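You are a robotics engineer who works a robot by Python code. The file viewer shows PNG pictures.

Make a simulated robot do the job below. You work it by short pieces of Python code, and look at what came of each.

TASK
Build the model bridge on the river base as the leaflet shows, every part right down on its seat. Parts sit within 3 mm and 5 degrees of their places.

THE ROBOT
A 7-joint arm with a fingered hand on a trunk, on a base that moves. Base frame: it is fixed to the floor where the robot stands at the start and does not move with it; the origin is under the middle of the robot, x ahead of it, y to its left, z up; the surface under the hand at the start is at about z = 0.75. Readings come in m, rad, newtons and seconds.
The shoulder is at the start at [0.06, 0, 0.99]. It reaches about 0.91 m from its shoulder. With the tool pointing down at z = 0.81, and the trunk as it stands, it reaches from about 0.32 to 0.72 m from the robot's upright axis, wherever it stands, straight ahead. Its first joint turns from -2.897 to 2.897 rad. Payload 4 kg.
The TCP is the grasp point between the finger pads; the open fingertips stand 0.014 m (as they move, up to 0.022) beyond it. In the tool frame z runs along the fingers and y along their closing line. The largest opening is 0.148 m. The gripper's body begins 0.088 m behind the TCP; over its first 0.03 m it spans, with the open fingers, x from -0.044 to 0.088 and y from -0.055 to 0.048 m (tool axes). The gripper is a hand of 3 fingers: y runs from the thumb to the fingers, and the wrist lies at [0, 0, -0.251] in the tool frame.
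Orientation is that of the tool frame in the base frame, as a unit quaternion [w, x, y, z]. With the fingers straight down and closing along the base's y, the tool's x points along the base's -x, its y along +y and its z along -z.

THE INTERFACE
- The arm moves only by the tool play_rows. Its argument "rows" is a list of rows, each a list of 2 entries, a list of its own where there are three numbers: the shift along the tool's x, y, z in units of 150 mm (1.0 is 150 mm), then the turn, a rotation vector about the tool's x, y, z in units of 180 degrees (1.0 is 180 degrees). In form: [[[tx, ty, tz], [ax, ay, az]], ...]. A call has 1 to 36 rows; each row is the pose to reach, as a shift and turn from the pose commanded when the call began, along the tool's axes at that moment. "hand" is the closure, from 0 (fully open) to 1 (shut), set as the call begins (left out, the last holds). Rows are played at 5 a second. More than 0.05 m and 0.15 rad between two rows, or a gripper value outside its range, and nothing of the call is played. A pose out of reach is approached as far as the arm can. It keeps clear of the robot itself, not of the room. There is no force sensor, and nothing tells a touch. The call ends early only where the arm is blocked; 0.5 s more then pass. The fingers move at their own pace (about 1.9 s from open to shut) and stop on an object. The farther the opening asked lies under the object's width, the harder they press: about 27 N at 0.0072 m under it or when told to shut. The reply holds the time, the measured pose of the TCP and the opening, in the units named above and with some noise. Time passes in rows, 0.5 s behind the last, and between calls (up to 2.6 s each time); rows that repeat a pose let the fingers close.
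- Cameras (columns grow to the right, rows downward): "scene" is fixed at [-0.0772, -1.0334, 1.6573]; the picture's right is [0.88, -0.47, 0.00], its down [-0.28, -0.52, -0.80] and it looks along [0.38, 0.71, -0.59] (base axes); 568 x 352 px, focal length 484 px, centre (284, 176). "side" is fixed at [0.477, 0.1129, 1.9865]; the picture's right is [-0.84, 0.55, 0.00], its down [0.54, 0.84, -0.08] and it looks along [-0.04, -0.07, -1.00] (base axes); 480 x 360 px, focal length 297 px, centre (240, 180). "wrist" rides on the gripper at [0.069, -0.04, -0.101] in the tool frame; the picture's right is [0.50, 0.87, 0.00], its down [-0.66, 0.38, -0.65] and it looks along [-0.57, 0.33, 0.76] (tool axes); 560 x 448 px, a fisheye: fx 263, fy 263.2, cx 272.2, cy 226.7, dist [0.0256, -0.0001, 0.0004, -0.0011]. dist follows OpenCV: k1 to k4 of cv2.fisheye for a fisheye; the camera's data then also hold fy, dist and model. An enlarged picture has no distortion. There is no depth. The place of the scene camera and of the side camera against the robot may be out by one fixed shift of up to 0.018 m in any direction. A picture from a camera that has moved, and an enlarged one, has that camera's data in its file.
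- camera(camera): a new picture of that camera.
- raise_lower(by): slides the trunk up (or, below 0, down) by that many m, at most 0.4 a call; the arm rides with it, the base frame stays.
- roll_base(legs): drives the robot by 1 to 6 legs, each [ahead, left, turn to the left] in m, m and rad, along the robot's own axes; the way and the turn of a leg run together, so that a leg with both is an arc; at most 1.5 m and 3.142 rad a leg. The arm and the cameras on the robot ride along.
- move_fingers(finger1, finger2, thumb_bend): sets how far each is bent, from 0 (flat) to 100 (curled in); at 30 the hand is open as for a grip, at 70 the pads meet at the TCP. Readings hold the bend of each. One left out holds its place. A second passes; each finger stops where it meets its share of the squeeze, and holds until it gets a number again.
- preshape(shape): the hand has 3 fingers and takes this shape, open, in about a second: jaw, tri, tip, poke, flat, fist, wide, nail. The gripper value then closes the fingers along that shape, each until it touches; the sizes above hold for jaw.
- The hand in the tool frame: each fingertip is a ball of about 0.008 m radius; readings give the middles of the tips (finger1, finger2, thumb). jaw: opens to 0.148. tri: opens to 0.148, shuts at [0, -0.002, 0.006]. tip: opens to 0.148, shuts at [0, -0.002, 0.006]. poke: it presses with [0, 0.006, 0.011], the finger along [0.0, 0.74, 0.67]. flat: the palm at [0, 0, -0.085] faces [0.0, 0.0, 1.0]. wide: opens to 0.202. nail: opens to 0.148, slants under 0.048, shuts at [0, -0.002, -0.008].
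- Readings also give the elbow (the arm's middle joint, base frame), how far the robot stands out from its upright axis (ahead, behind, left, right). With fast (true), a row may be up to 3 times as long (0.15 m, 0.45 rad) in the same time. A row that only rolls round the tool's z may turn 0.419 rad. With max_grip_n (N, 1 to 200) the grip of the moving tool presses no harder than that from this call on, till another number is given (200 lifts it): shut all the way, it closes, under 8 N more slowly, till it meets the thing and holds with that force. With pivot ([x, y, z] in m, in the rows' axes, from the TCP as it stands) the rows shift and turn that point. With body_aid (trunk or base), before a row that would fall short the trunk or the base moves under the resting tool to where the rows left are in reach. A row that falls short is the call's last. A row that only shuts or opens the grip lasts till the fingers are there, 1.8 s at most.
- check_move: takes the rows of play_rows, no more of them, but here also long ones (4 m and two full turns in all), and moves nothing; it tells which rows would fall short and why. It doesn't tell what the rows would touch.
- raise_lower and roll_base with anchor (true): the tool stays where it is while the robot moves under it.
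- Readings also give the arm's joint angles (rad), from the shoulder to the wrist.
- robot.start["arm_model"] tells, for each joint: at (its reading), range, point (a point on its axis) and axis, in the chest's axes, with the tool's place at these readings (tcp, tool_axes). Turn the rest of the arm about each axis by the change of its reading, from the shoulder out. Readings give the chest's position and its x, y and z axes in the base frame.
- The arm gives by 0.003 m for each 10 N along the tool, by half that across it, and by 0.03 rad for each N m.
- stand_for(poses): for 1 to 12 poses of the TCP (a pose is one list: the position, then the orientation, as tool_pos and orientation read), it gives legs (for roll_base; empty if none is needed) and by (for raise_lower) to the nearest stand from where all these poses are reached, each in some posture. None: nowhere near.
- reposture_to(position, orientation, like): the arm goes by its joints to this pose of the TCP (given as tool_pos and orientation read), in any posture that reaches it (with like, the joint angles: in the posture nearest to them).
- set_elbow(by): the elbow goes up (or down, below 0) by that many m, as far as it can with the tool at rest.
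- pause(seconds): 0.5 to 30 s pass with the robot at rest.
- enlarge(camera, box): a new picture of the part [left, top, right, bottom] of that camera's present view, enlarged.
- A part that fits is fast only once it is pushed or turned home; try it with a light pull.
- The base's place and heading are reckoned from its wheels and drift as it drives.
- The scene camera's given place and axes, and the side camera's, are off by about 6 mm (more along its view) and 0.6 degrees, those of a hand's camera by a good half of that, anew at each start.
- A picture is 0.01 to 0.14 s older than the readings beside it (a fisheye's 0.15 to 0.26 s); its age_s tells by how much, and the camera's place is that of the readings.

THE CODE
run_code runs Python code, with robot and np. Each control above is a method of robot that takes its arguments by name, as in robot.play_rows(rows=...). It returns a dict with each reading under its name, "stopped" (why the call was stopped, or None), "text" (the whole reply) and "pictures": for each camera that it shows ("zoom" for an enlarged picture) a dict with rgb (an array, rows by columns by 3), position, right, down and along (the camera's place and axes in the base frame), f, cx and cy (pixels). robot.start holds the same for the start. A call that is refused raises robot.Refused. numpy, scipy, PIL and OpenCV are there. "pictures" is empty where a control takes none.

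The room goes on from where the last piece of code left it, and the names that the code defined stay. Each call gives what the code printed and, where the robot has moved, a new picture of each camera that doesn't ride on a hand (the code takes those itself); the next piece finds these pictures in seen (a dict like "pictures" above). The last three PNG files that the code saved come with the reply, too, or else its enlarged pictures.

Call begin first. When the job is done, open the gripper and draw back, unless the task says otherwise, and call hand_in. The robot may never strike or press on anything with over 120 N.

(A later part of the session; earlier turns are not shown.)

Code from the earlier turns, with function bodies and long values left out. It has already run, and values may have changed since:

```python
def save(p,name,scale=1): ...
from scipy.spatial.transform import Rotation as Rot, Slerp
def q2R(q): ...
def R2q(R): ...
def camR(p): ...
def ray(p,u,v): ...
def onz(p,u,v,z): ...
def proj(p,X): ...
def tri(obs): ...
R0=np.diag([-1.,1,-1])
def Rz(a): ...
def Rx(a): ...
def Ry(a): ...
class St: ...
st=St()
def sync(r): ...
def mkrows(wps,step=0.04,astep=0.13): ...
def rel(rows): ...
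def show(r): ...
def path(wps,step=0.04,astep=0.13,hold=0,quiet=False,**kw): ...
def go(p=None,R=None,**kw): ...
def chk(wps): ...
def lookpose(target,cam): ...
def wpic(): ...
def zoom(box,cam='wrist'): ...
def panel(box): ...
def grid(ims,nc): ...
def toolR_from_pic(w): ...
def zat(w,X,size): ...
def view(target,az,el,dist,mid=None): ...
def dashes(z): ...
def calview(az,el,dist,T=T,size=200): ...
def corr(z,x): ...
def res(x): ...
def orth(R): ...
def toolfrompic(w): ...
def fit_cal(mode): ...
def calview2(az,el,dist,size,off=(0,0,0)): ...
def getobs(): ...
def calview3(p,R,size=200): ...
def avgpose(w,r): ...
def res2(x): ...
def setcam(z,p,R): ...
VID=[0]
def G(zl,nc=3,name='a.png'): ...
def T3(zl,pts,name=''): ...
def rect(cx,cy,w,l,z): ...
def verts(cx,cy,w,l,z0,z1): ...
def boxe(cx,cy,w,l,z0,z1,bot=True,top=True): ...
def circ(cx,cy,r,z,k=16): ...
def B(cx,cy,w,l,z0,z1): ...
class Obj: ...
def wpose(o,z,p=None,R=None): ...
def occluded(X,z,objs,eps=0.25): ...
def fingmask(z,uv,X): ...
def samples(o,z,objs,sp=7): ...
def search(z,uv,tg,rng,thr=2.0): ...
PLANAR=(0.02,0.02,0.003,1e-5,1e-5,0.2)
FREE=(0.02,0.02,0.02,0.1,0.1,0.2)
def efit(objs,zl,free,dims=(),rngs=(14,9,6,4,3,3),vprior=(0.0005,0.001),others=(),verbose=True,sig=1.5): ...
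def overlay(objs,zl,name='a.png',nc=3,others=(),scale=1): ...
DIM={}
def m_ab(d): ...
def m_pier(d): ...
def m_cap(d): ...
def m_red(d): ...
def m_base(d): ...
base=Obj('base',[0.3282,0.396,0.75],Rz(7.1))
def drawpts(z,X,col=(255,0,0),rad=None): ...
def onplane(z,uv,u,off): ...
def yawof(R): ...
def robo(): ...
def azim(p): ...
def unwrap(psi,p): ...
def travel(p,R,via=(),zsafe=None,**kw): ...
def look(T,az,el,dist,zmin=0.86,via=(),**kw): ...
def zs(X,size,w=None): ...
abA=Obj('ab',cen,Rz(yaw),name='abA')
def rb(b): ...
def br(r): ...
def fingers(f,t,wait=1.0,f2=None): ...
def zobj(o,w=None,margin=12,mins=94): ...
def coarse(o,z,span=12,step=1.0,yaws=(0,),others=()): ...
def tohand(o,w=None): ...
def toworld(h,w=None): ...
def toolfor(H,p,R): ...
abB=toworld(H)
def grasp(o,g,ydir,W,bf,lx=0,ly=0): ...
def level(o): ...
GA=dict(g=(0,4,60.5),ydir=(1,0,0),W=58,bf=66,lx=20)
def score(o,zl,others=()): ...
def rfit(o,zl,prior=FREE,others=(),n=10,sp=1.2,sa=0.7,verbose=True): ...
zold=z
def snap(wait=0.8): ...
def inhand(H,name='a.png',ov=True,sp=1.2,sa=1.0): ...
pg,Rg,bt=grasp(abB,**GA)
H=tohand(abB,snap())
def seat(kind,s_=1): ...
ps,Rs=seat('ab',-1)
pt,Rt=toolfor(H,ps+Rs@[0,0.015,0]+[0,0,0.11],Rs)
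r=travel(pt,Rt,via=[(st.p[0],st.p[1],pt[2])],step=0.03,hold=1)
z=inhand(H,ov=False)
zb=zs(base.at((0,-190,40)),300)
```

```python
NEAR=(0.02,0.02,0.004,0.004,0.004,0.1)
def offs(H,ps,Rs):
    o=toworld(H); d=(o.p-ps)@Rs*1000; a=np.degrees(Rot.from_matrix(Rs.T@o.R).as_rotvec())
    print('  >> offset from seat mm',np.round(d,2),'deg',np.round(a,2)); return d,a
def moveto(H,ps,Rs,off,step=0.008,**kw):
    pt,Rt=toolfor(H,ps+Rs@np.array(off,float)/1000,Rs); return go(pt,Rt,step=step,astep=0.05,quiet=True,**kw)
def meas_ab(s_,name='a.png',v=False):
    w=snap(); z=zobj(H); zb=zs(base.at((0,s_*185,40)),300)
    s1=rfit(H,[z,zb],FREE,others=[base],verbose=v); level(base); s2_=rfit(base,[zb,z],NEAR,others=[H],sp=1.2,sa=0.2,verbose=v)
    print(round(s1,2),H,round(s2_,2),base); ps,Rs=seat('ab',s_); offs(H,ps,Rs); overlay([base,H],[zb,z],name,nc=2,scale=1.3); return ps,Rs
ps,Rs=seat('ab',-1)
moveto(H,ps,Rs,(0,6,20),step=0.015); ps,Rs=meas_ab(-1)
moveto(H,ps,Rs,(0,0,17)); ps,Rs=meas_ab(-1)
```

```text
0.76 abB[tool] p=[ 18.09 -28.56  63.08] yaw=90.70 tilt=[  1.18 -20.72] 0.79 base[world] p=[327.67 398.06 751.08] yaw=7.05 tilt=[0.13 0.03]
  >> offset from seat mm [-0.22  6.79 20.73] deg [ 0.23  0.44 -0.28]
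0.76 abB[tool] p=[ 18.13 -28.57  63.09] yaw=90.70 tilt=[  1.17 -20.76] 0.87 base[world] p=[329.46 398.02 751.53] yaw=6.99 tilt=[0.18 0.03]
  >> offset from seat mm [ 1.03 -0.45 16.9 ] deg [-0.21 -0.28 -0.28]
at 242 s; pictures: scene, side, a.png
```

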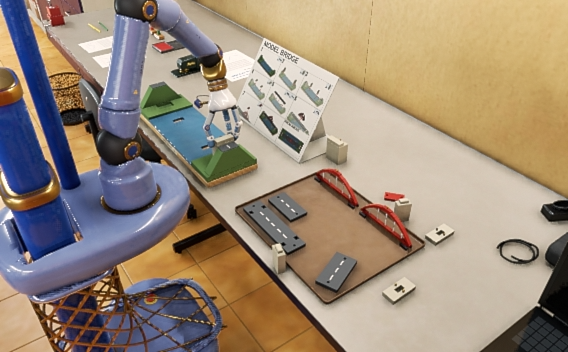

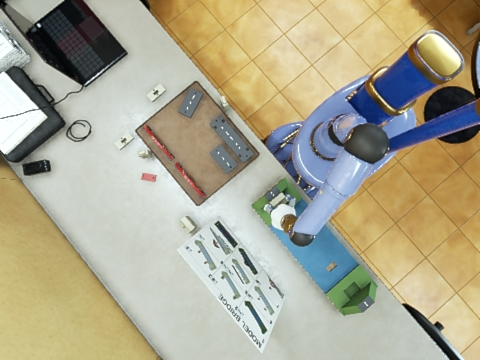

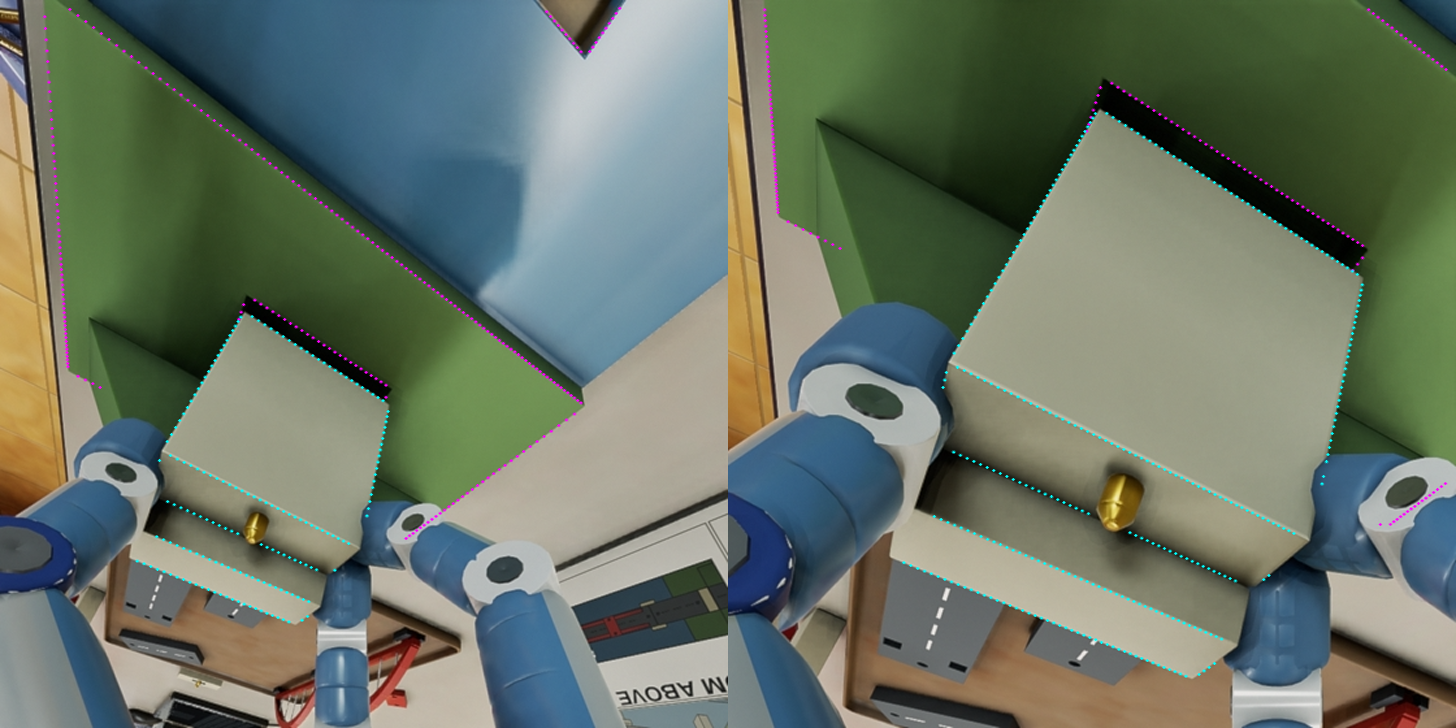

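```python
moveto(H,ps,Rs,(0,0,14)); ps,Rs=meas_ab(-1)
moveto(H,ps,Rs,(0,0,12)); ps,Rs=meas_ab(-1)
save(zoom([185,115,265,190],'scene'),'b.png',1.5)
```

```text
0.76 abB[tool] p=[ 18.12 -28.49  63.08] yaw=90.65 tilt=[  1.23 -20.75] 0.8 base[world] p=[329.25 396.82 750.91] yaw=6.92 tilt=[0.06 0.05]
  >> offset from seat mm [-0.76 -0.17 13.91] deg [0.1  0.03 0.29]
0.76 abB[tool] p=[ 18.1  -28.64  63.12] yaw=90.73 tilt=[  1.12 -20.75] 0.84 base[world] p=[327.77 397.67 750.7 ] yaw=7.06 tilt=[ 0.08 -0.01]
  >> offset from seat mm [-0.18  0.29 12.1 ] deg [ 0.19  0.07 -0.35]
at 245 s; pictures: scene, side, a.png, b.png
```

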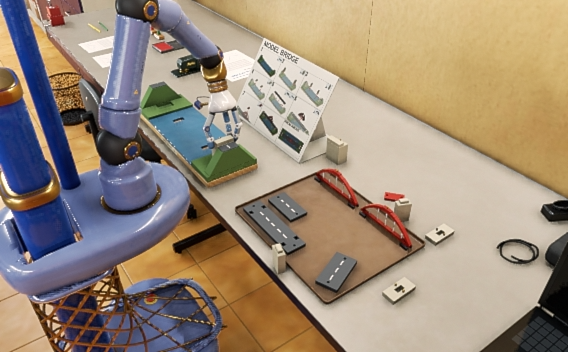

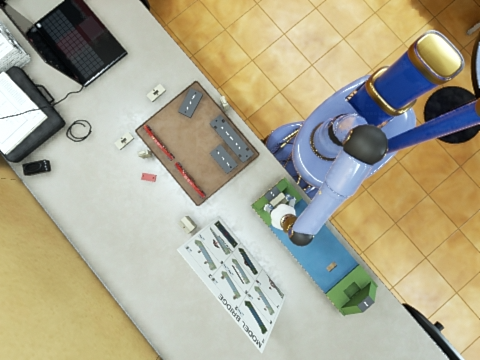

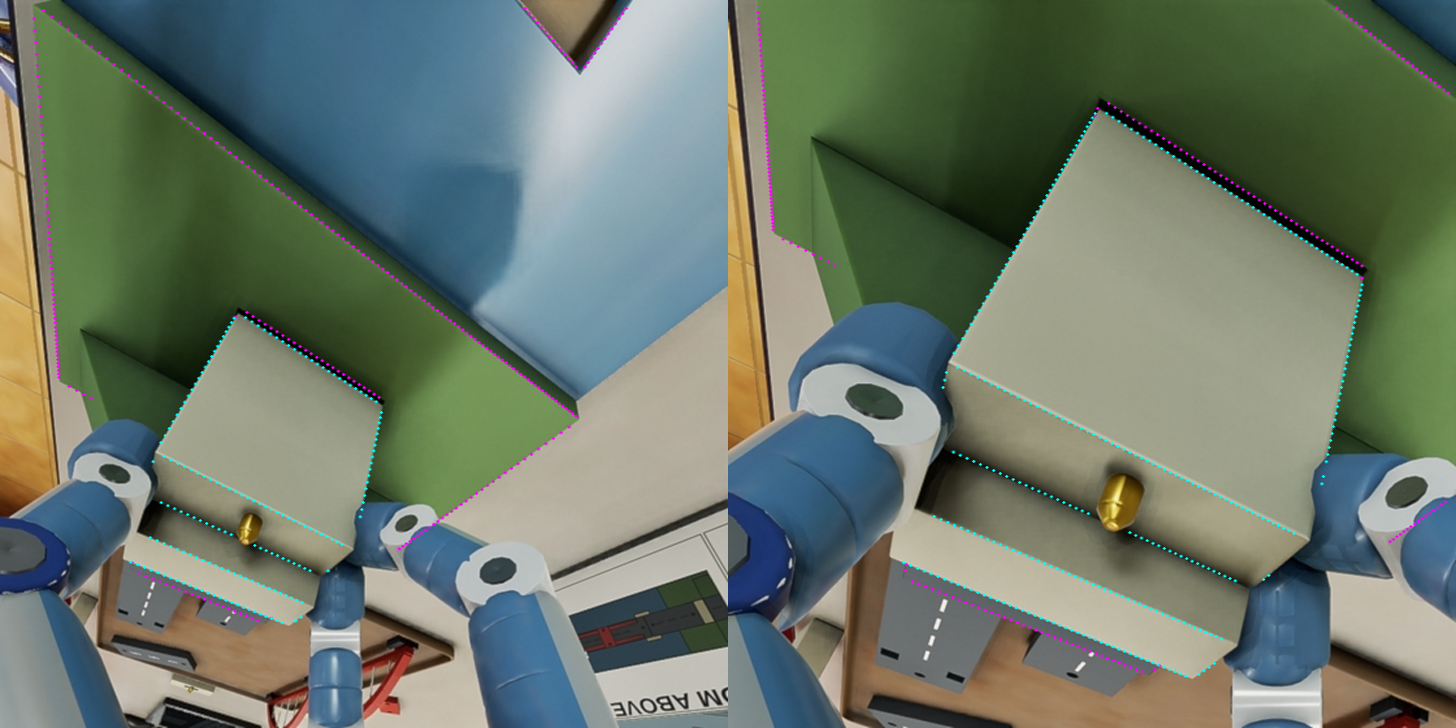

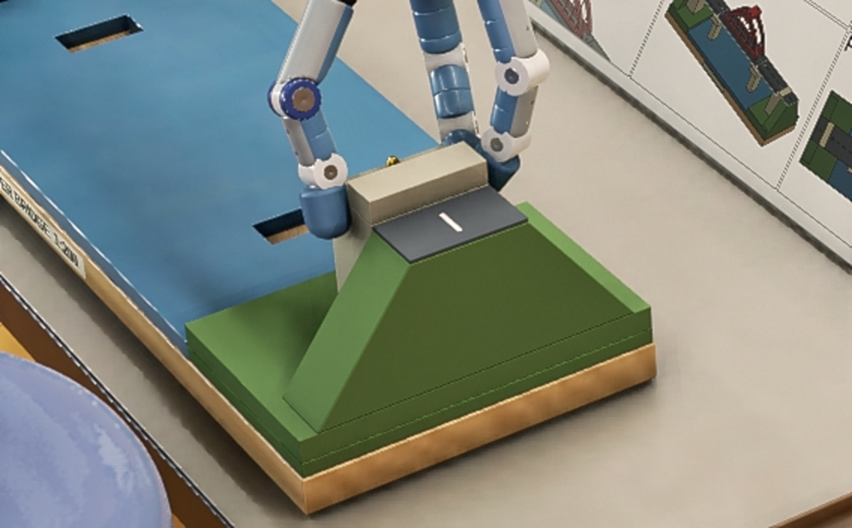

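```python
def shift(d,Rs=None,step=0.002,**kw):
    d=np.array(d,float)/1000
    return go(st.p+(d if Rs is None else Rs@d),step=step,quiet=True,**kw)
shift((0.1,-0.2,-6),Rs); ps,Rs=meas_ab(-1)
o=toworld(H); dz=(o.p-ps)[2]*1000
if dz<7.5:
    shift((0,0,-dz-0.5),Rs); ps,Rs=meas_ab(-1)
save(zoom([185,115,265,190],'scene'),'b.png',1.5)
```

```text
0.79 abB[tool] p=[ 17.74 -28.59  63.39] yaw=90.45 tilt=[  1.2  -20.58] 0.7 base[world] p=[327.86 396.92 750.22] yaw=7.06 tilt=[ 0.06 -0.01]
  >> offset from seat mm [ 0.16 -0.13  5.18] deg [ 0.05 -0.02 -0.04]
0.79 abB[tool] p=[ 18.17 -28.53  63.3 ] yaw=90.49 tilt=[  1.25 -20.96] 0.72 base[world] p=[328.22 396.62 750.19] yaw=6.97 tilt=[-0.02  0.06]
  >> offset from seat mm [ 0.1  -0.29  0.3 ] deg [ 0.47 -0.12 -0.03]
at 249 s; pictures: scene, side, a.png, b.png
```

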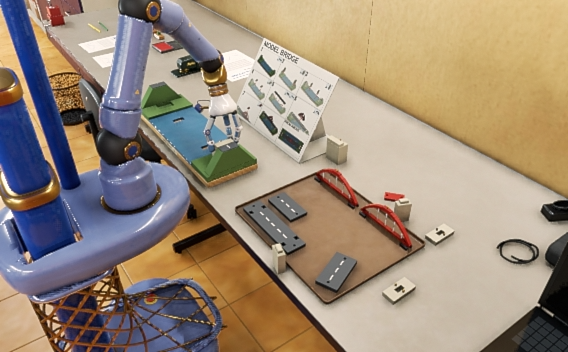

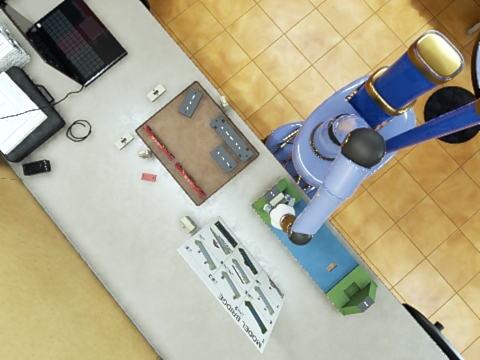

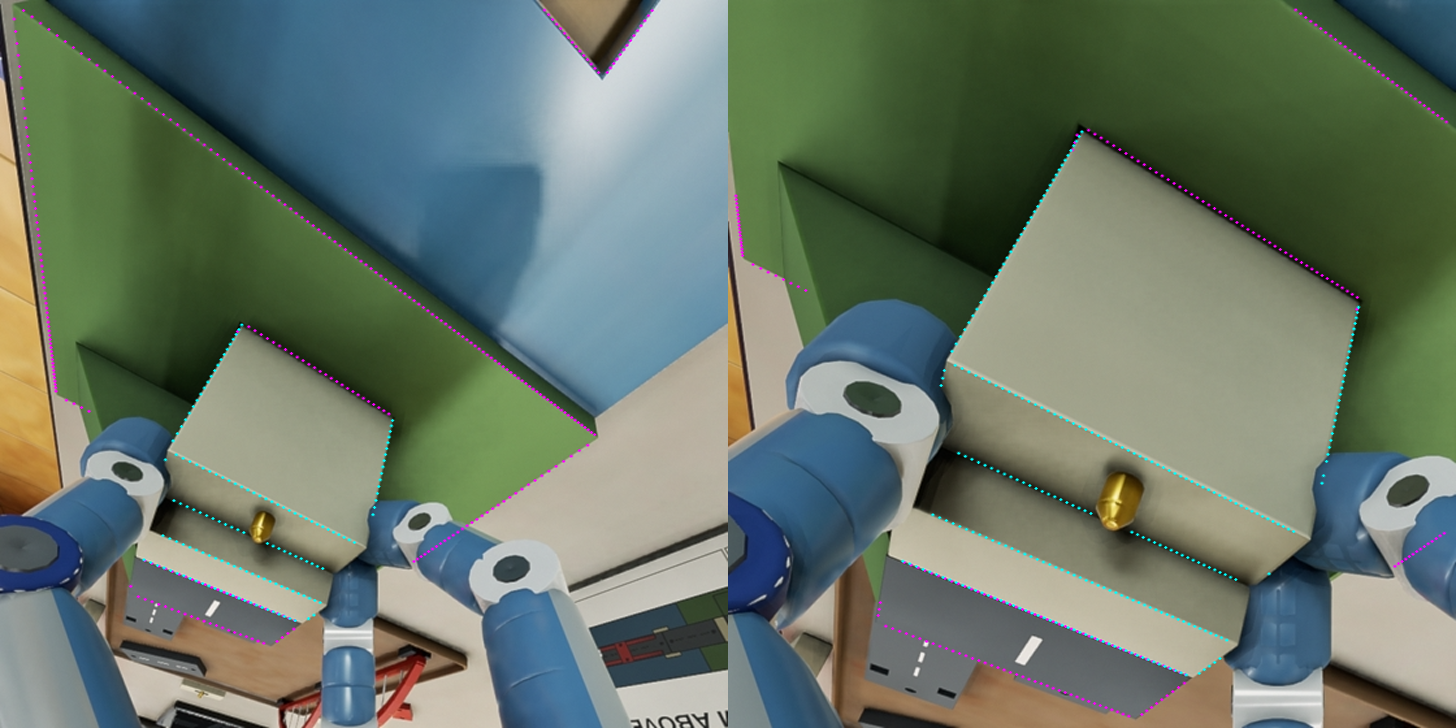

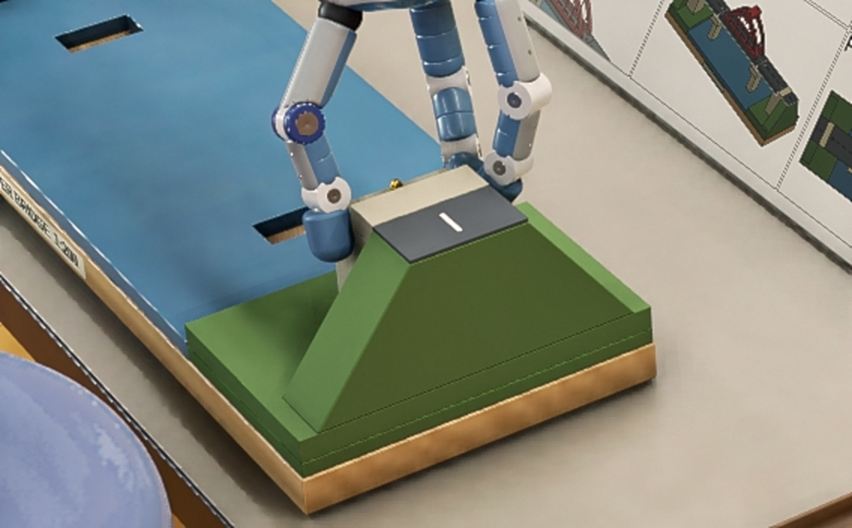

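```python
def release_ab(bt):
    shift((0,0,-1.0))
    r=fingers(66.5,bt-1,wait=0.5); r=fingers(66.5,bt-6,wait=0.5)
    go(st.p+st.R@[0,0.004,0],quiet=True,step=0.003)
    go(st.p+Rs@[0,0.012,0.02],quiet=True,step=0.008); go(st.p+Rs@[0,0.01,0.05],quiet=True,step=0.02)
def check(o,ps_fn,zc,size=300,name='a.png',extra=()):
    w=snap(); z=zobj(o); zb=zs(zc,size)
    level(base); s2_=rfit(base,[zb,z],NEAR,others=[o,*extra],sp=1.5,sa=0.2,verbose=False)
    o.p,o.R=ps_fn(); s1=rfit(o,[z,zb],FREE,others=[base,*extra],verbose=False)
    ps,Rs=ps_fn(); d=(o.p-ps)@Rs*1000; a=np.degrees(Rot.from_matrix(Rs.T@o.R).as_rotvec())
    print(o.name,round(s1,2),round(s2_,2),'offset mm',np.round(d,2),'deg',np.round(a,2)); overlay([base,o,*extra],[zb,z],name,nc=2,scale=1.3)
release_ab(bt)
abB=Obj('ab',*seat('ab',-1),name='abNear')
check(abB,lambda:seat('ab',-1),base.at((0,-185,40)))
```

```text
fingers [66.0, 66.0, 40.0] [[14.1, 7.8, 5.9], [-13.8, 8.8, 6.0], [-0.2, -68.0, 6.3]] None
fingers [66.0, 66.0, 34.0] [[14.1, 7.8, 5.9], [-13.8, 8.8, 6.0], [-0.2, -79.8, 5.5]] None
abNear 0.8 0.76 offset mm [ 0.55 -3.23  0.82] deg [-2.91 -0.86  0.88]
at 256 s; pictures: scene, side, a.png
```

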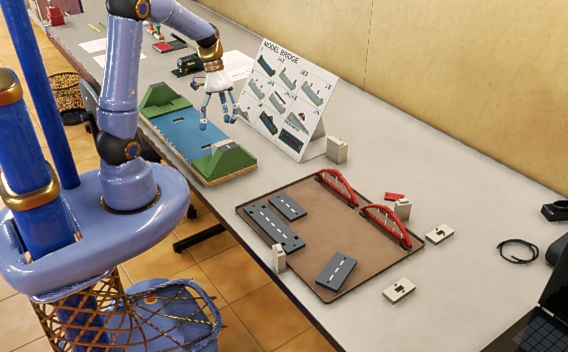

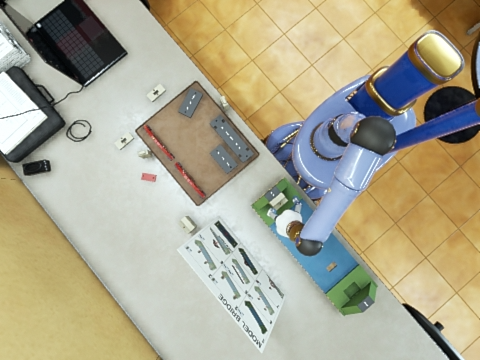

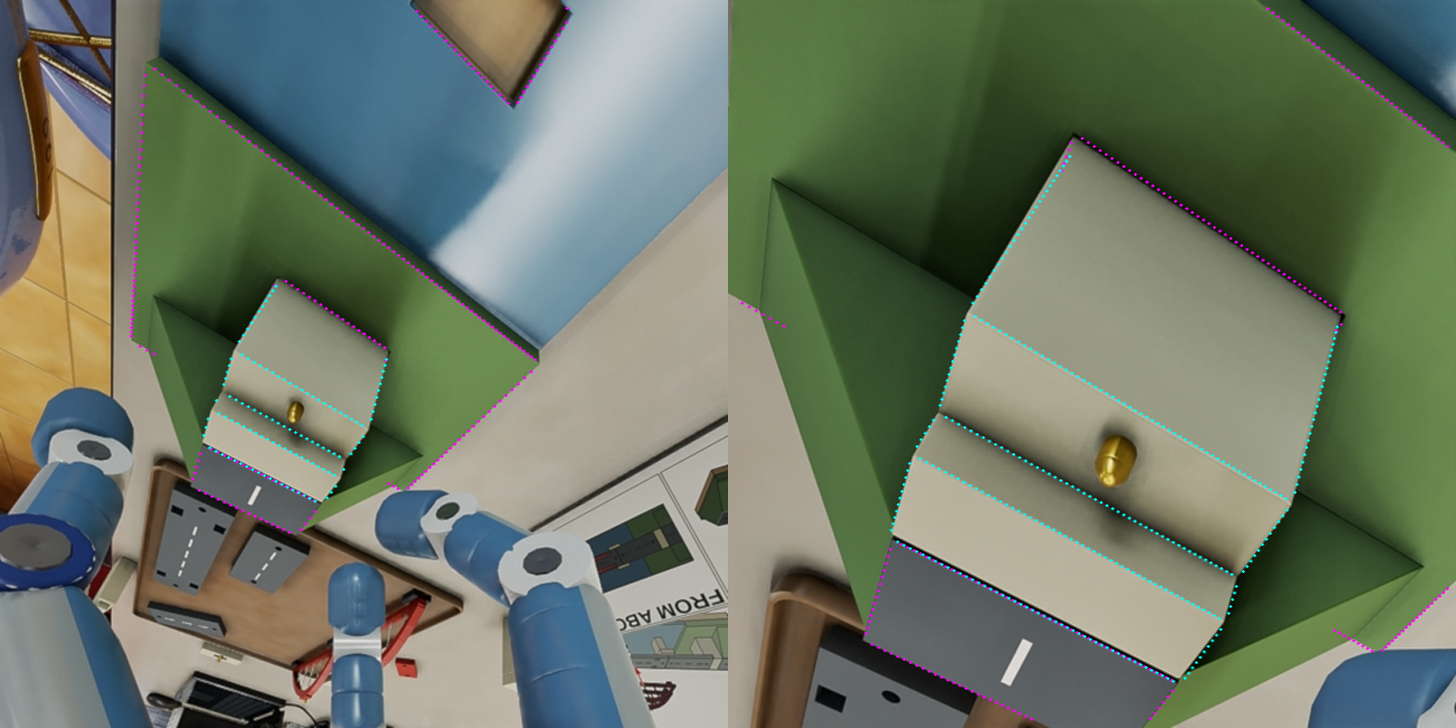

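```python
def multicheck(objs,seats,T,views,size=200,zmin=0.9,name='a.png',dims=(),nc=3):
    zl=[]
    for az,el,dd in views:
        w=look(T,az,el,dd,zmin=zmin); zl.append(zs(T,size))
    level(base)
    for o,f in zip(objs,seats): o.p,o.R=f()
    efit([base],zl,[PLANAR],others=objs,rngs=(8,5,3),verbose=False)
    for o,f in zip(objs,seats): o.p,o.R=f()
    efit([base]+objs,zl,[PLANAR]+[(0.002,0.002,0.002,0.03,0.03,0.03)]*len(objs),rngs=(6,4,3,2,2),vprior=(0.0003,0.0007),dims=dims,verbose=bool(dims))
    print(base)
    for o,f in zip(objs,seats):
        ps,Rs=f(); print(o.name,'offset mm',np.round((o.p-ps)@Rs*1000,2),'deg',np.round(np.degrees(Rot.from_matrix(Rs.T@o.R).as_rotvec()),2),'score',round(score(o,zl,[base]+[x for x in objs if x is not o])[0],2))
    overlay([base]+objs,zl,name,nc=nc); return zl
zl=multicheck([abB],[lambda:seat('ab',-1)],base.at((0,-220,80)),[(-110,55,0.24),(-30,55,0.24),(10,55,0.24)],size=180)
G(zl,3,'b.png')
```

```text
look -110 55 0.24 [0.369 0.217 0.943] None [-0.344, 0.134, 0.012, 1.957, -0.138, 1.197, 1.415]
look -30 55 0.24 [0.321 0.199 0.943] None [-0.391, -0.188, 0.016, 2.307, -0.206, 0.935, 0.127]
look 10 55 0.24 [0.316 0.172 0.943] None [-0.48, -0.311, -0.213, 2.407, -0.143, 0.855, -0.738]
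base[world] p=[327.97 397.46 750.27] yaw=7.10 tilt=[-0. -0.]
abNear offset mm [-0.11 -0.06 -0.24] deg [ 0.03 -0.05  0.05] score 0.66
at 266 s; pictures: scene, side, a.png, b.png
```

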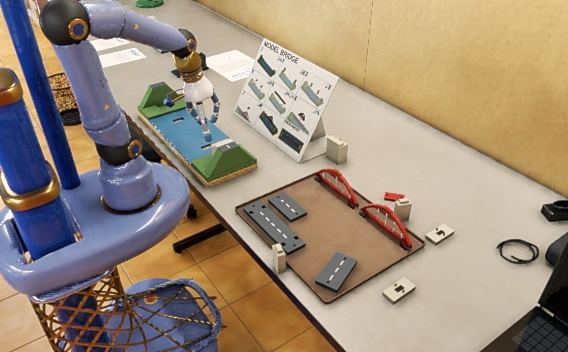

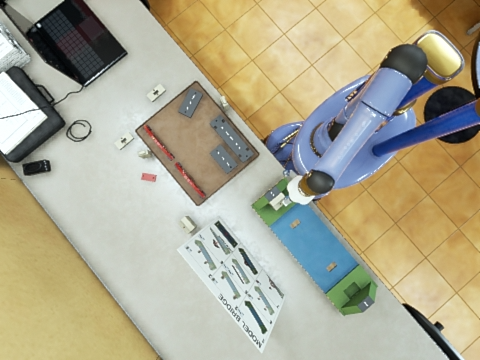

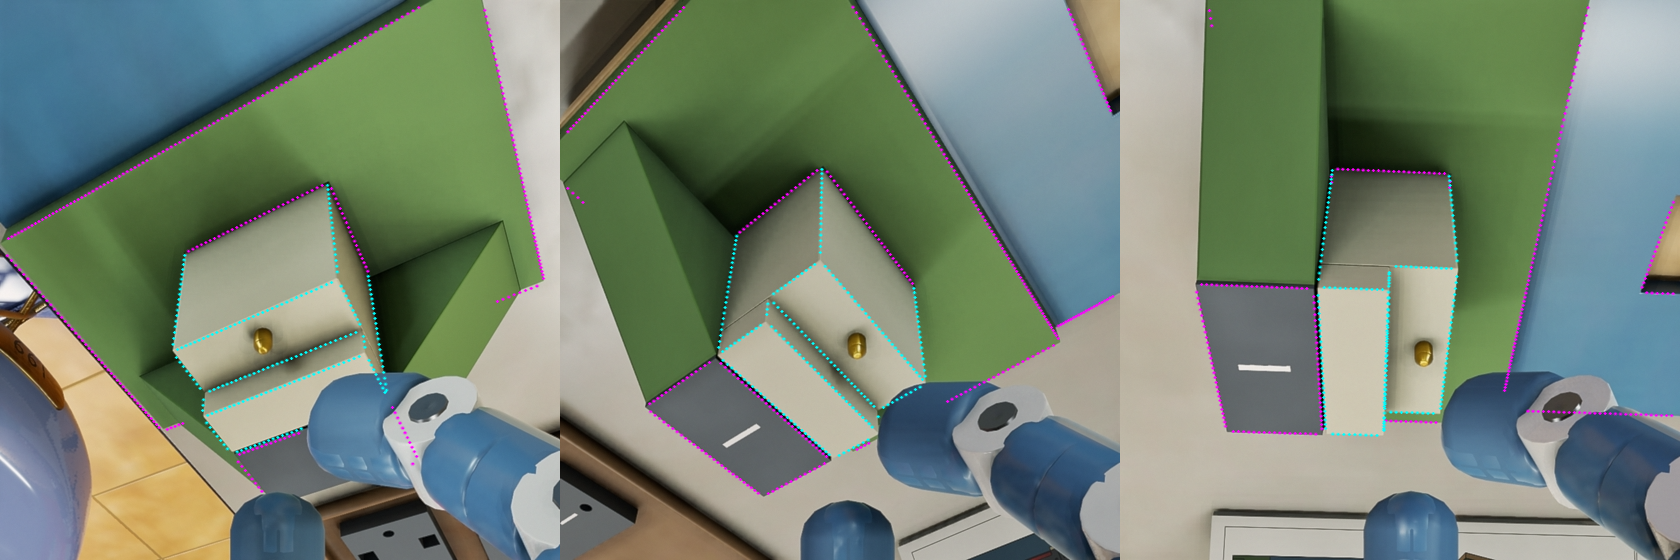

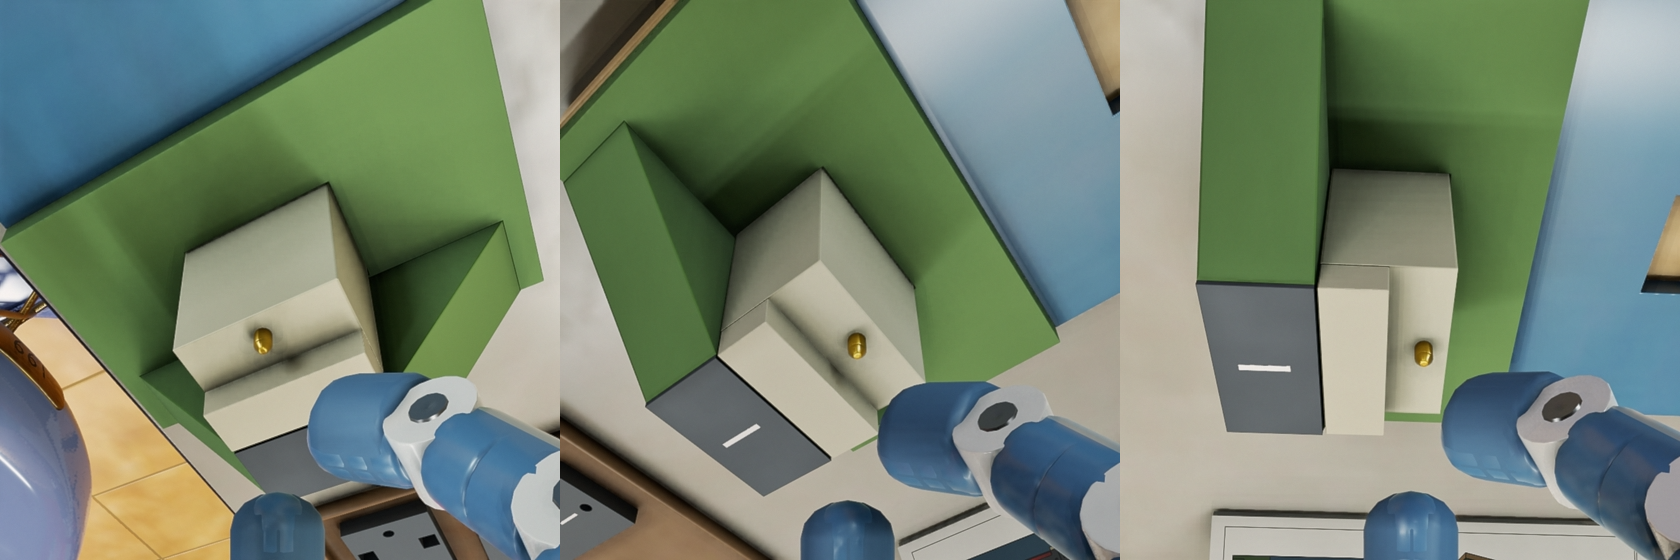

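```python
GB=dict(g=(5,0,58),ydir=(0,-1,0),W=40,bf=66,lx=12,ly=8)
pg,Rg,bt=grasp(abA,**GB); print(pg,yawof(Rg),bt,unwrap(yawof(Rg),pg),azim(pg))
fingers(62,bt-3)
r=travel([0.50,-0.06,1.0],Rz(-200)@R0,via=[(0.38,0.1,1.0)]); print(r['joint angles'])
chk([(pg-Rg[:,2]*0.10+[-0.03,-0.03,0],Rg),(pg-Rg[:,2]*0.07,Rg),(pg,Rg)])
```

```text
[0.6846 0.0492 0.8125] 97.5921802306075 48.75675675675676 -262.40781976939246 -3.2202590765950436
fingers [62.0, 62.0, 45.0] [[20.4, 10.4, 6.3], [-20.4, 11.5, 5.7], [-0.1, -54.7, 6.6]] None
t 274.0 pos [ 0.5025 -0.0615  1.0003] err mm [ 2.5 -1.5  0.3] rot err deg [-0.21  0.15  0.42] w 0.0538 bend [62.0, 62.0, 45.0] stopped None
[0.031, 0.412, -0.571, 1.442, 0.22, 1.354, 1.429]
every row is in reach
fingertips at the last pose, as now bent (base frame): [[0.679, 0.029, 0.8], [0.672, 0.068, 0.809], [0.739, 0.058, 0.813]]
at 274 s; pictures: scene, side
```

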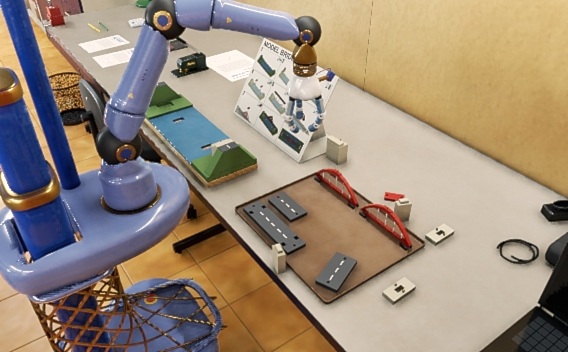

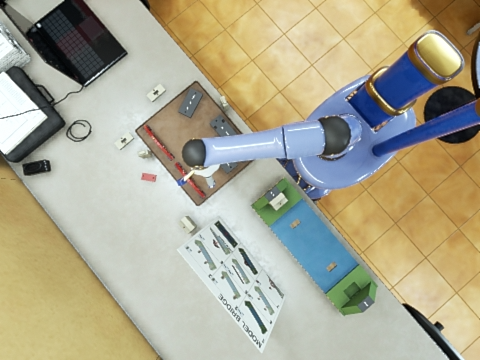

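```python
r=path([(pg-Rg[:,2]*0.10+[-0.03,-0.03,0],Rg),(pg-Rg[:,2]*0.065,Rg)],step=0.025); print(r['joint angles'])
w=snap(); z=zobj(abA,margin=20); rfit(abA,[z],PLANAR); overlay([abA],[z],nc=1)
save(zoom([290,90,380,180],'scene'),'b.png',1.5); save(zoom([150,180,240,260],'side'),'c.png',1.5)
```

```text
t 276.7 pos [0.6778 0.035  0.8737] err mm [ 0.   0.5 -1.8] rot err deg [-0.02  0.21  0.18] w 0.0538 bend [62.0, 62.0, 45.0] stopped None
[0.073, 0.979, -0.555, 0.899, 0.719, 1.361, 2.559]
fit n=215 inl=0.87 med=0.17px
   abA[world] p=[703.21  58.77 750.86] yaw=-80.53 tilt=[-0. -0.] sd [0.05 0.14 0.23] [0.   0.   0.12]
   score 0.76 agree 9/10 moved [-0.61  0.73 -0.55]
at 278 s; pictures: scene, side, a.png, b.png, c.png
```

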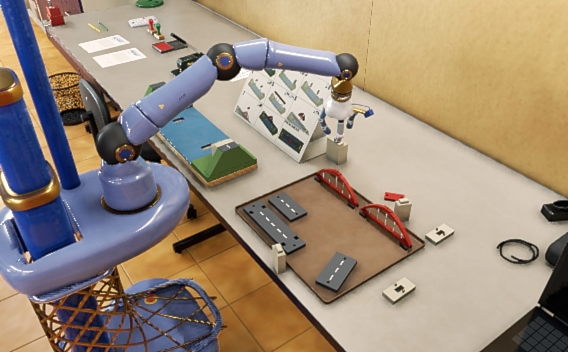

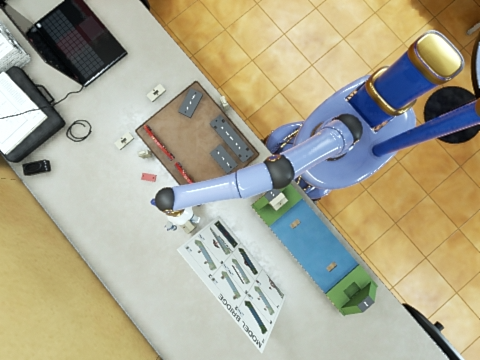

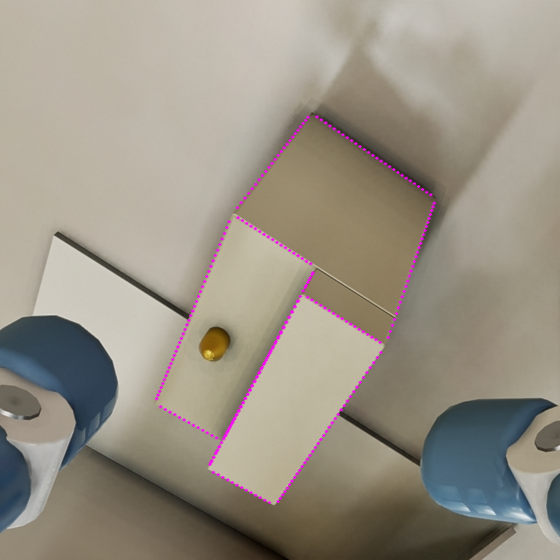

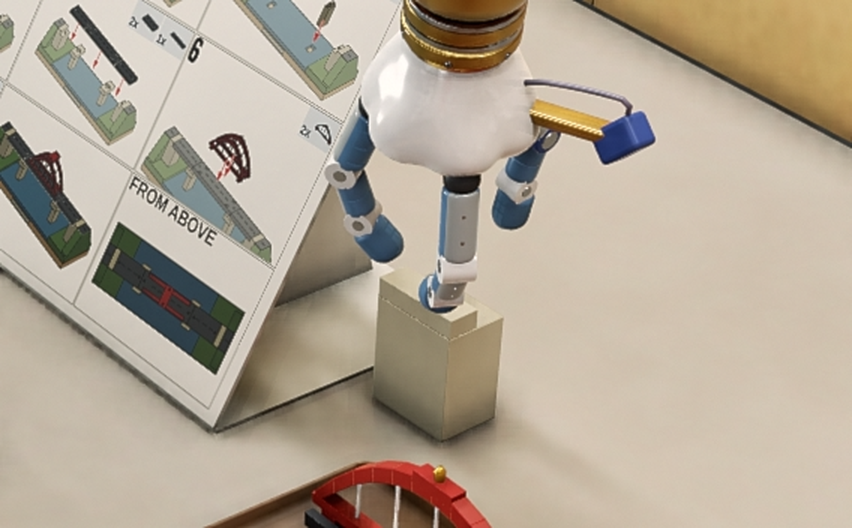

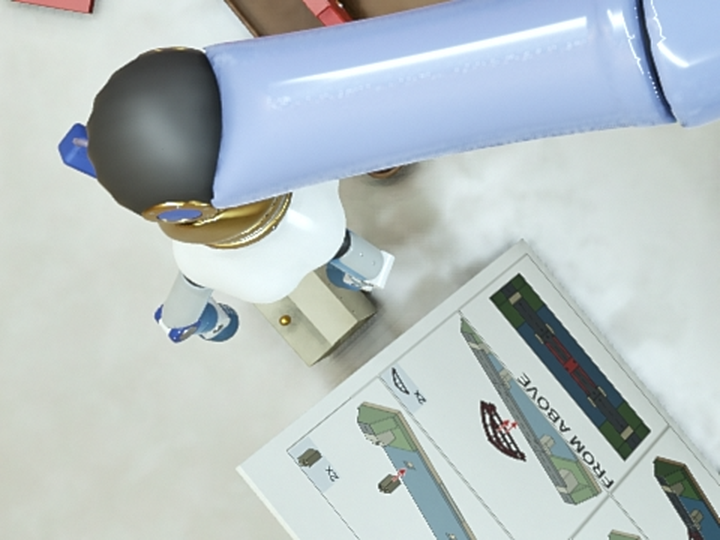

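```python
pg,Rg,bt=grasp(abA,**GB); ax=abA.R[:,0]
r=path([(pg+[0,0,0.045]+ax*0.01,Rg),(pg,Rg)],step=0.010,hold=1)
w=snap(); z=zobj(abA,margin=20); rfit(abA,[z],PLANAR)
pg,Rg,bt=grasp(abA,**GB); print((pg-st.p)*1000); assert np.linalg.norm(pg-st.p)<0.003
go(pg,Rg)
save(zoom([150,180,240,260],'side'),'c.png',1.5)
fingers(64.5,bt-1.5); fingers(68,bt+3)
H=tohand(abA,snap()); print(H); z=inhand(H,ov=False)
r=path([(st.p+[0,0,0.02]+ax*0.004,st.R),(st.p+[-0.01,0,0.07]+ax*0.03,st.R)],step=0.012); z=inhand(H)
```

```text
t 279.3 pos [0.6864 0.0496 0.8124] err mm [ 2.4 -0.2  0.4] rot err deg [ 0.07  0.14 -0.02] w 0.0538 bend [62.0, 62.0, 45.0] stopped None
fit n=212 inl=0.95 med=0.16px
   abA[world] p=[703.63  59.11 750.81] yaw=-80.72 tilt=[-0. -0.] sd [0.05 0.11 0.13] [0.   0.   0.11]
   score 0.82 agree 8/10 moved [ 0.42  0.34 -0.05]
[-2.1786  0.0518 -1.4999]
t 280.6 pos [0.6835 0.0487 0.8127] err mm [-0.9 -1.5  0.8] rot err deg [ 0.08 -0.02  0.15] w 0.0538 bend [62.0, 62.0, 45.0] stopped None
fingers [64.0, 64.0, 47.0] [[17.2, 9.1, 5.6], [-17.0, 9.0, 6.2], [0.2, -50.4, 5.9]] None
fingers [68.0, 68.0, 51.0] [[10.1, 7.1, 5.5], [-9.1, 7.0, 5.6], [0.1, -44.0, 5.5]] None
abA[tool] p=[  7.32 -12.9   63.65] yaw=-1.50 tilt=[  7.85 -11.97]
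fit n=208 inl=0.95 med=0.09px
   abA[tool] p=[  7.18 -12.31  62.9 ] yaw=-1.33 tilt=[  6.4  -12.02] sd [0.09 0.11 0.13] [0.1  0.08 0.1 ]
   score 0.87 agree 4/10 moved [-0.14  0.59 -0.75]
   world abA[world] p=[702.94  58.99 751.49] yaw=-80.89 tilt=[ 0.18 -1.45]
t 288.2 pos [0.6783 0.0191 0.8822] err mm [ 0.2 -1.3 -0. ] rot err deg [ 0.01  0.18 -0.04] w 0.0371 bend [68.0, 68.0, 51.0] stopped None
fit n=202 inl=0.90 med=0.13px
   abA[tool] p=[  6.99 -12.17  63.13] yaw=-1.28 tilt=[  6.46 -11.63] sd [0.1  0.11 0.13] [0.1  0.09 0.11]
   score 0.80 agree 7/10 moved [-0.19  0.14  0.24]
   world abA[world] p=[697.75  28.52 820.72] yaw=-80.93 tilt=[ 0.58 -1.16]
at 289 s; pictures: scene, side, c.png, a.png
```

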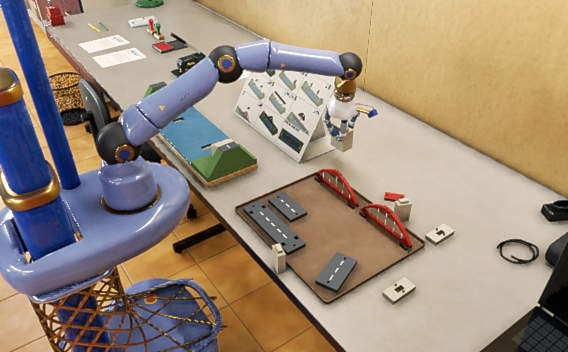

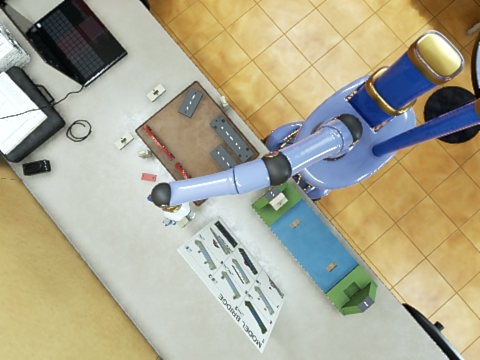

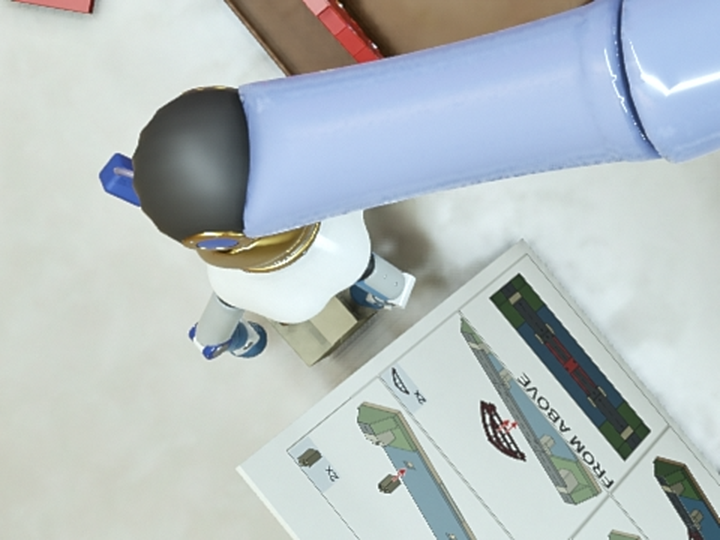

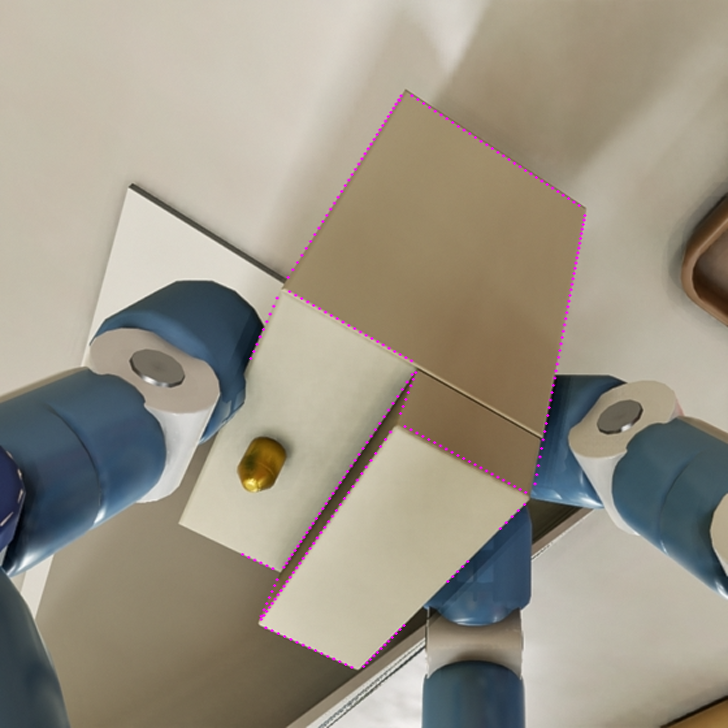

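```python
go(st.p+[-0.02,-0.04,0.055],step=0.02,quiet=True)
TMP=np.array([0.50,-0.20,0.7552])
pt,Rt=toolfor(H,TMP+[0,0,0.12],Rz(97))
r=travel(pt,Rt,via=[(0.55,-0.12,st.p[2])],astep=0.1); print(r['joint angles'])
z=inhand(H,ov=False)
pt,Rt=toolfor(H,TMP+[0,0,0.012],Rz(97)); r=go(pt,Rt,step=0.02); z=inhand(H,ov=False)
pt,Rt=toolfor(H,[*toworld(H).p[:2],TMP[2]-0.001],Rz(97)); r=go(pt,Rt,step=0.003); z=inhand(H,ov=False); abA=toworld(H)
fingers(64,bt-1.5); fingers(59,bt-4)
w=snap(); z=zobj(abA); rfit(abA,[z],FREE); overlay([abA],[z],nc=1)
r=go(st.p+[0,0,0.09],step=0.02)
```

```text
t 297.2 pos [ 0.5163 -0.1908  0.9367] err mm [-2.2  1.3  0. ] rot err deg [-0.03  0.07 -0.04] w 0.0371 bend [68.0, 68.0, 51.0] stopped None
[0.38, 0.613, -0.283, 1.286, -0.077, 1.243, -0.571]
fit n=206 inl=0.93 med=0.14px
   abA[tool] p=[  7.75 -12.56  63.04] yaw=-1.33 tilt=[  6.09 -12.56] sd [0.11 0.12 0.17] [0.11 0.09 0.1 ]
   score 0.80 agree 9/10 moved [ 0.76 -0.39 -0.09]
   world abA[world] p=[ 497.55 -197.48  875.28] yaw=96.74 tilt=[0.92 0.57]
t 299.6 pos [ 0.5205 -0.1941  0.8276] err mm [ 2.  -2.3 -1.1] rot err deg [-0.12 -0.21  0.27] w 0.0371 bend [68.0, 68.0, 51.0] stopped None
fit n=206 inl=0.86 med=0.17px
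   abA[tool] p=[  8.01 -12.7   62.89] yaw=-1.31 tilt=[  5.98 -12.74] sd [0.1  0.12 0.15] [0.11 0.09 0.1 ]
   score 0.78 agree 8/10 moved [ 0.26 -0.14 -0.15]
   world abA[world] p=[ 501.81 -201.84  766.03] yaw=97.17 tilt=[ 0.07 -0.06]
t 301.4 pos [ 0.5198 -0.1936  0.8166] err mm [-0.5  0.1  1. ] rot err deg [ 0.04 -0.09  0.23] w 0.037 bend [68.0, 68.0, 51.0] stopped None
fit n=203 inl=0.94 med=0.20px
   abA[tool] p=[  7.95 -12.73  62.86] yaw=-1.30 tilt=[  5.96 -12.75] sd [0.1  0.12 0.15] [0.1  0.09 0.11]
   score 0.82 agree 5/10 moved [-0.06 -0.03 -0.03]
   world abA[world] p=[ 501.25 -201.    755.4 ] yaw=97.20 tilt=[ 0.04 -0.05]
fingers [64.0, 64.0, 47.0] [[17.7, 9.6, 5.6], [-15.6, 10.1, 5.7], [-0.2, -51.3, 6.0]] None
fingers [59.0, 59.0, 45.0] [[24.5, 14.1, 6.1], [-23.8, 13.9, 6.0], [-0.3, -55.7, 6.2]] None
fit n=246 inl=0.96 med=0.17px
   abA[world] p=[ 499.74 -201.06  755.44] yaw=97.31 tilt=[ 0.06 -0.  ] sd [0.11 0.11 0.11] [0.08 0.09 0.1 ]
   score 0.83 agree 7/10 moved [-1.5  -0.06  0.04]
t 308.5 pos [ 0.5185 -0.1923  0.9066] err mm [-1.1  0.5 -0.4] rot err deg [ 0.02 -0.02  0.02] w 0.0591 bend [59.0, 59.0, 45.0] stopped None
at 308 s; pictures: scene, side, a.png
```

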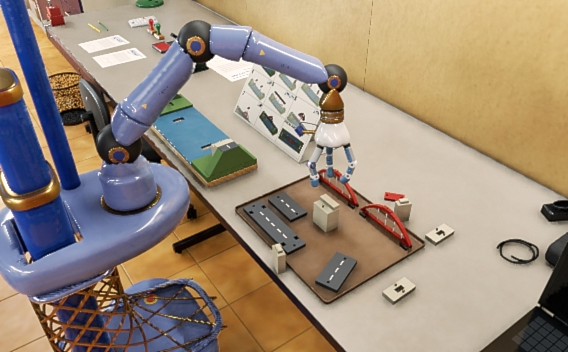

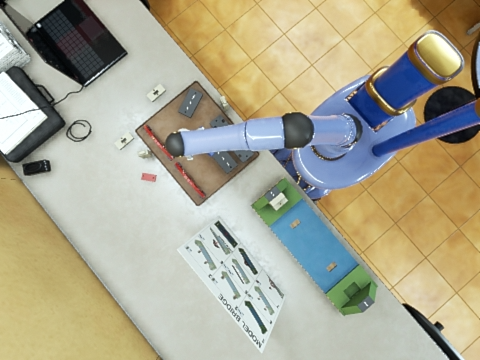

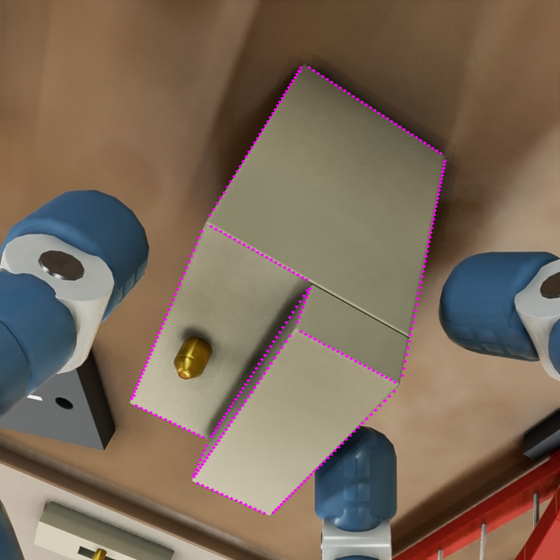

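```python
def approach(o,Gd,hover=0.06,pre=(61,-4),via=(),others=(),prior=PLANAR,name='a.png'):
    level(o); pg,Rg,bt=grasp(o,**Gd); fingers(pre[0],bt+pre[1],wait=0.5)
    r=travel(pg+[0,0,hover],Rg,via=via); print(r['joint angles'])
    w=snap(); z=zobj(o,margin=20); s_=rfit(o,[z],prior,others=others); 
    if s_<0.5: overlay([o],[z],name,nc=1); raise Exception('poor fit')
    pg,Rg,bt=grasp(o,**Gd)
    r=path([(pg+[0,0,min(0.04,hover)],Rg),(pg+[0,0,0.002],Rg)],step=0.010)
    w=snap(); z=zobj(o,margin=30); rfit(o,[z],prior,others=others); overlay([o],[z],name,nc=1,scale=1.3)
    pg,Rg,bt=grasp(o,**Gd); print('left to go',(pg-st.p)*1000); assert np.linalg.norm(pg-st.p)<0.005
    go(pg,Rg,quiet=True); return bt
bt=approach(abA,GA)
fingers(64.5,bt-1.5); fingers(68,bt+3.5)
H=tohand(abA,snap()); print(H); z=inhand(H,ov=False)
r=go(st.p+[0,0,0.03],step=0.01); z=inhand(H)
```

```text
fingers [61.0, 61.0, 36.0] [[22.6, 11.7, 6.1], [-20.7, 11.9, 5.4], [0.3, -76.5, 5.6]] None
t 313.1 pos [ 0.4914 -0.1742  0.882 ] err mm [ 1.3 -0.9  0.4] rot err deg [-0.09  0.14 -0.22] w 0.0754 bend [61.0, 61.0, 36.0] stopped None
[1.044, 0.428, 0.337, 1.806, 0.152, 0.677, -2.428]
fit n=234 inl=0.85 med=0.34px
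   abA[world] p=[ 499.48 -201.16  756.01] yaw=97.16 tilt=[-0. -0.] sd [0.12 0.06 0.17] [0.   0.   0.15]
   score 0.71 agree 9/10 moved [-0.27 -0.09  0.58]
t 315.7 pos [ 0.4905 -0.1742  0.8239] err mm [ 0.6 -0.9 -0.3] rot err deg [ 0.04  0.15 -0.17] w 0.0754 bend [61.0, 61.0, 36.0] stopped None
fit n=214 inl=0.84 med=0.31px
   abA[world] p=[ 499.06 -200.66  754.63] yaw=97.11 tilt=[-0.  0.] sd [0.13 0.07 0.11] [0.   0.   0.22]
   score 0.69 agree 8/10 moved [-0.41  0.49 -1.39]
left to go [-0.5847  0.2699 -2.8639]
fingers [64.0, 64.0, 39.0] [[16.5, 9.3, 6.9], [-17.4, 9.8, 6.2], [1.0, -70.9, 6.0]] None
fingers [69.0, 70.0, 43.0] [[8.8, 5.2, 5.8], [-8.0, 4.9, 5.2], [0.0, -65.1, 6.4]] None
abA[tool] p=[ 17.59 -28.2   64.73] yaw=90.52 tilt=[  0.36 -19.8 ]
fit n=226 inl=0.83 med=0.10px
   abA[tool] p=[ 17.11 -27.94  63.24] yaw=90.68 tilt=[  1.25 -19.49] sd [0.08 0.15 0.13] [0.2  0.08 0.18]
   score 0.72 agree 2/10 moved [-0.48  0.26 -1.49]
   world abA[world] p=[ 499.02 -200.4   756.19] yaw=97.26 tilt=[ 0.92 -0.2 ]
t 323.7 pos [ 0.491  -0.1737  0.8506] err mm [ 1.4 -0.6 -0.7] rot err deg [ 0.1  -0.07 -0.12] w 0.0552 bend [69.0, 70.0, 43.0] stopped None
fit n=221 inl=0.82 med=0.11px
   abA[tool] p=[ 17.24 -27.69  63.39] yaw=90.75 tilt=[  1.47 -19.64] sd [0.09 0.15 0.13] [0.2  0.08 0.19]
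   score 0.71 agree 4/10 moved [0.13 0.25 0.15]
   world abA[world] p=[ 499.69 -200.79  785.9 ] yaw=97.19 tilt=[ 1.22 -0.09]
at 325 s; pictures: scene, side, a.png
```

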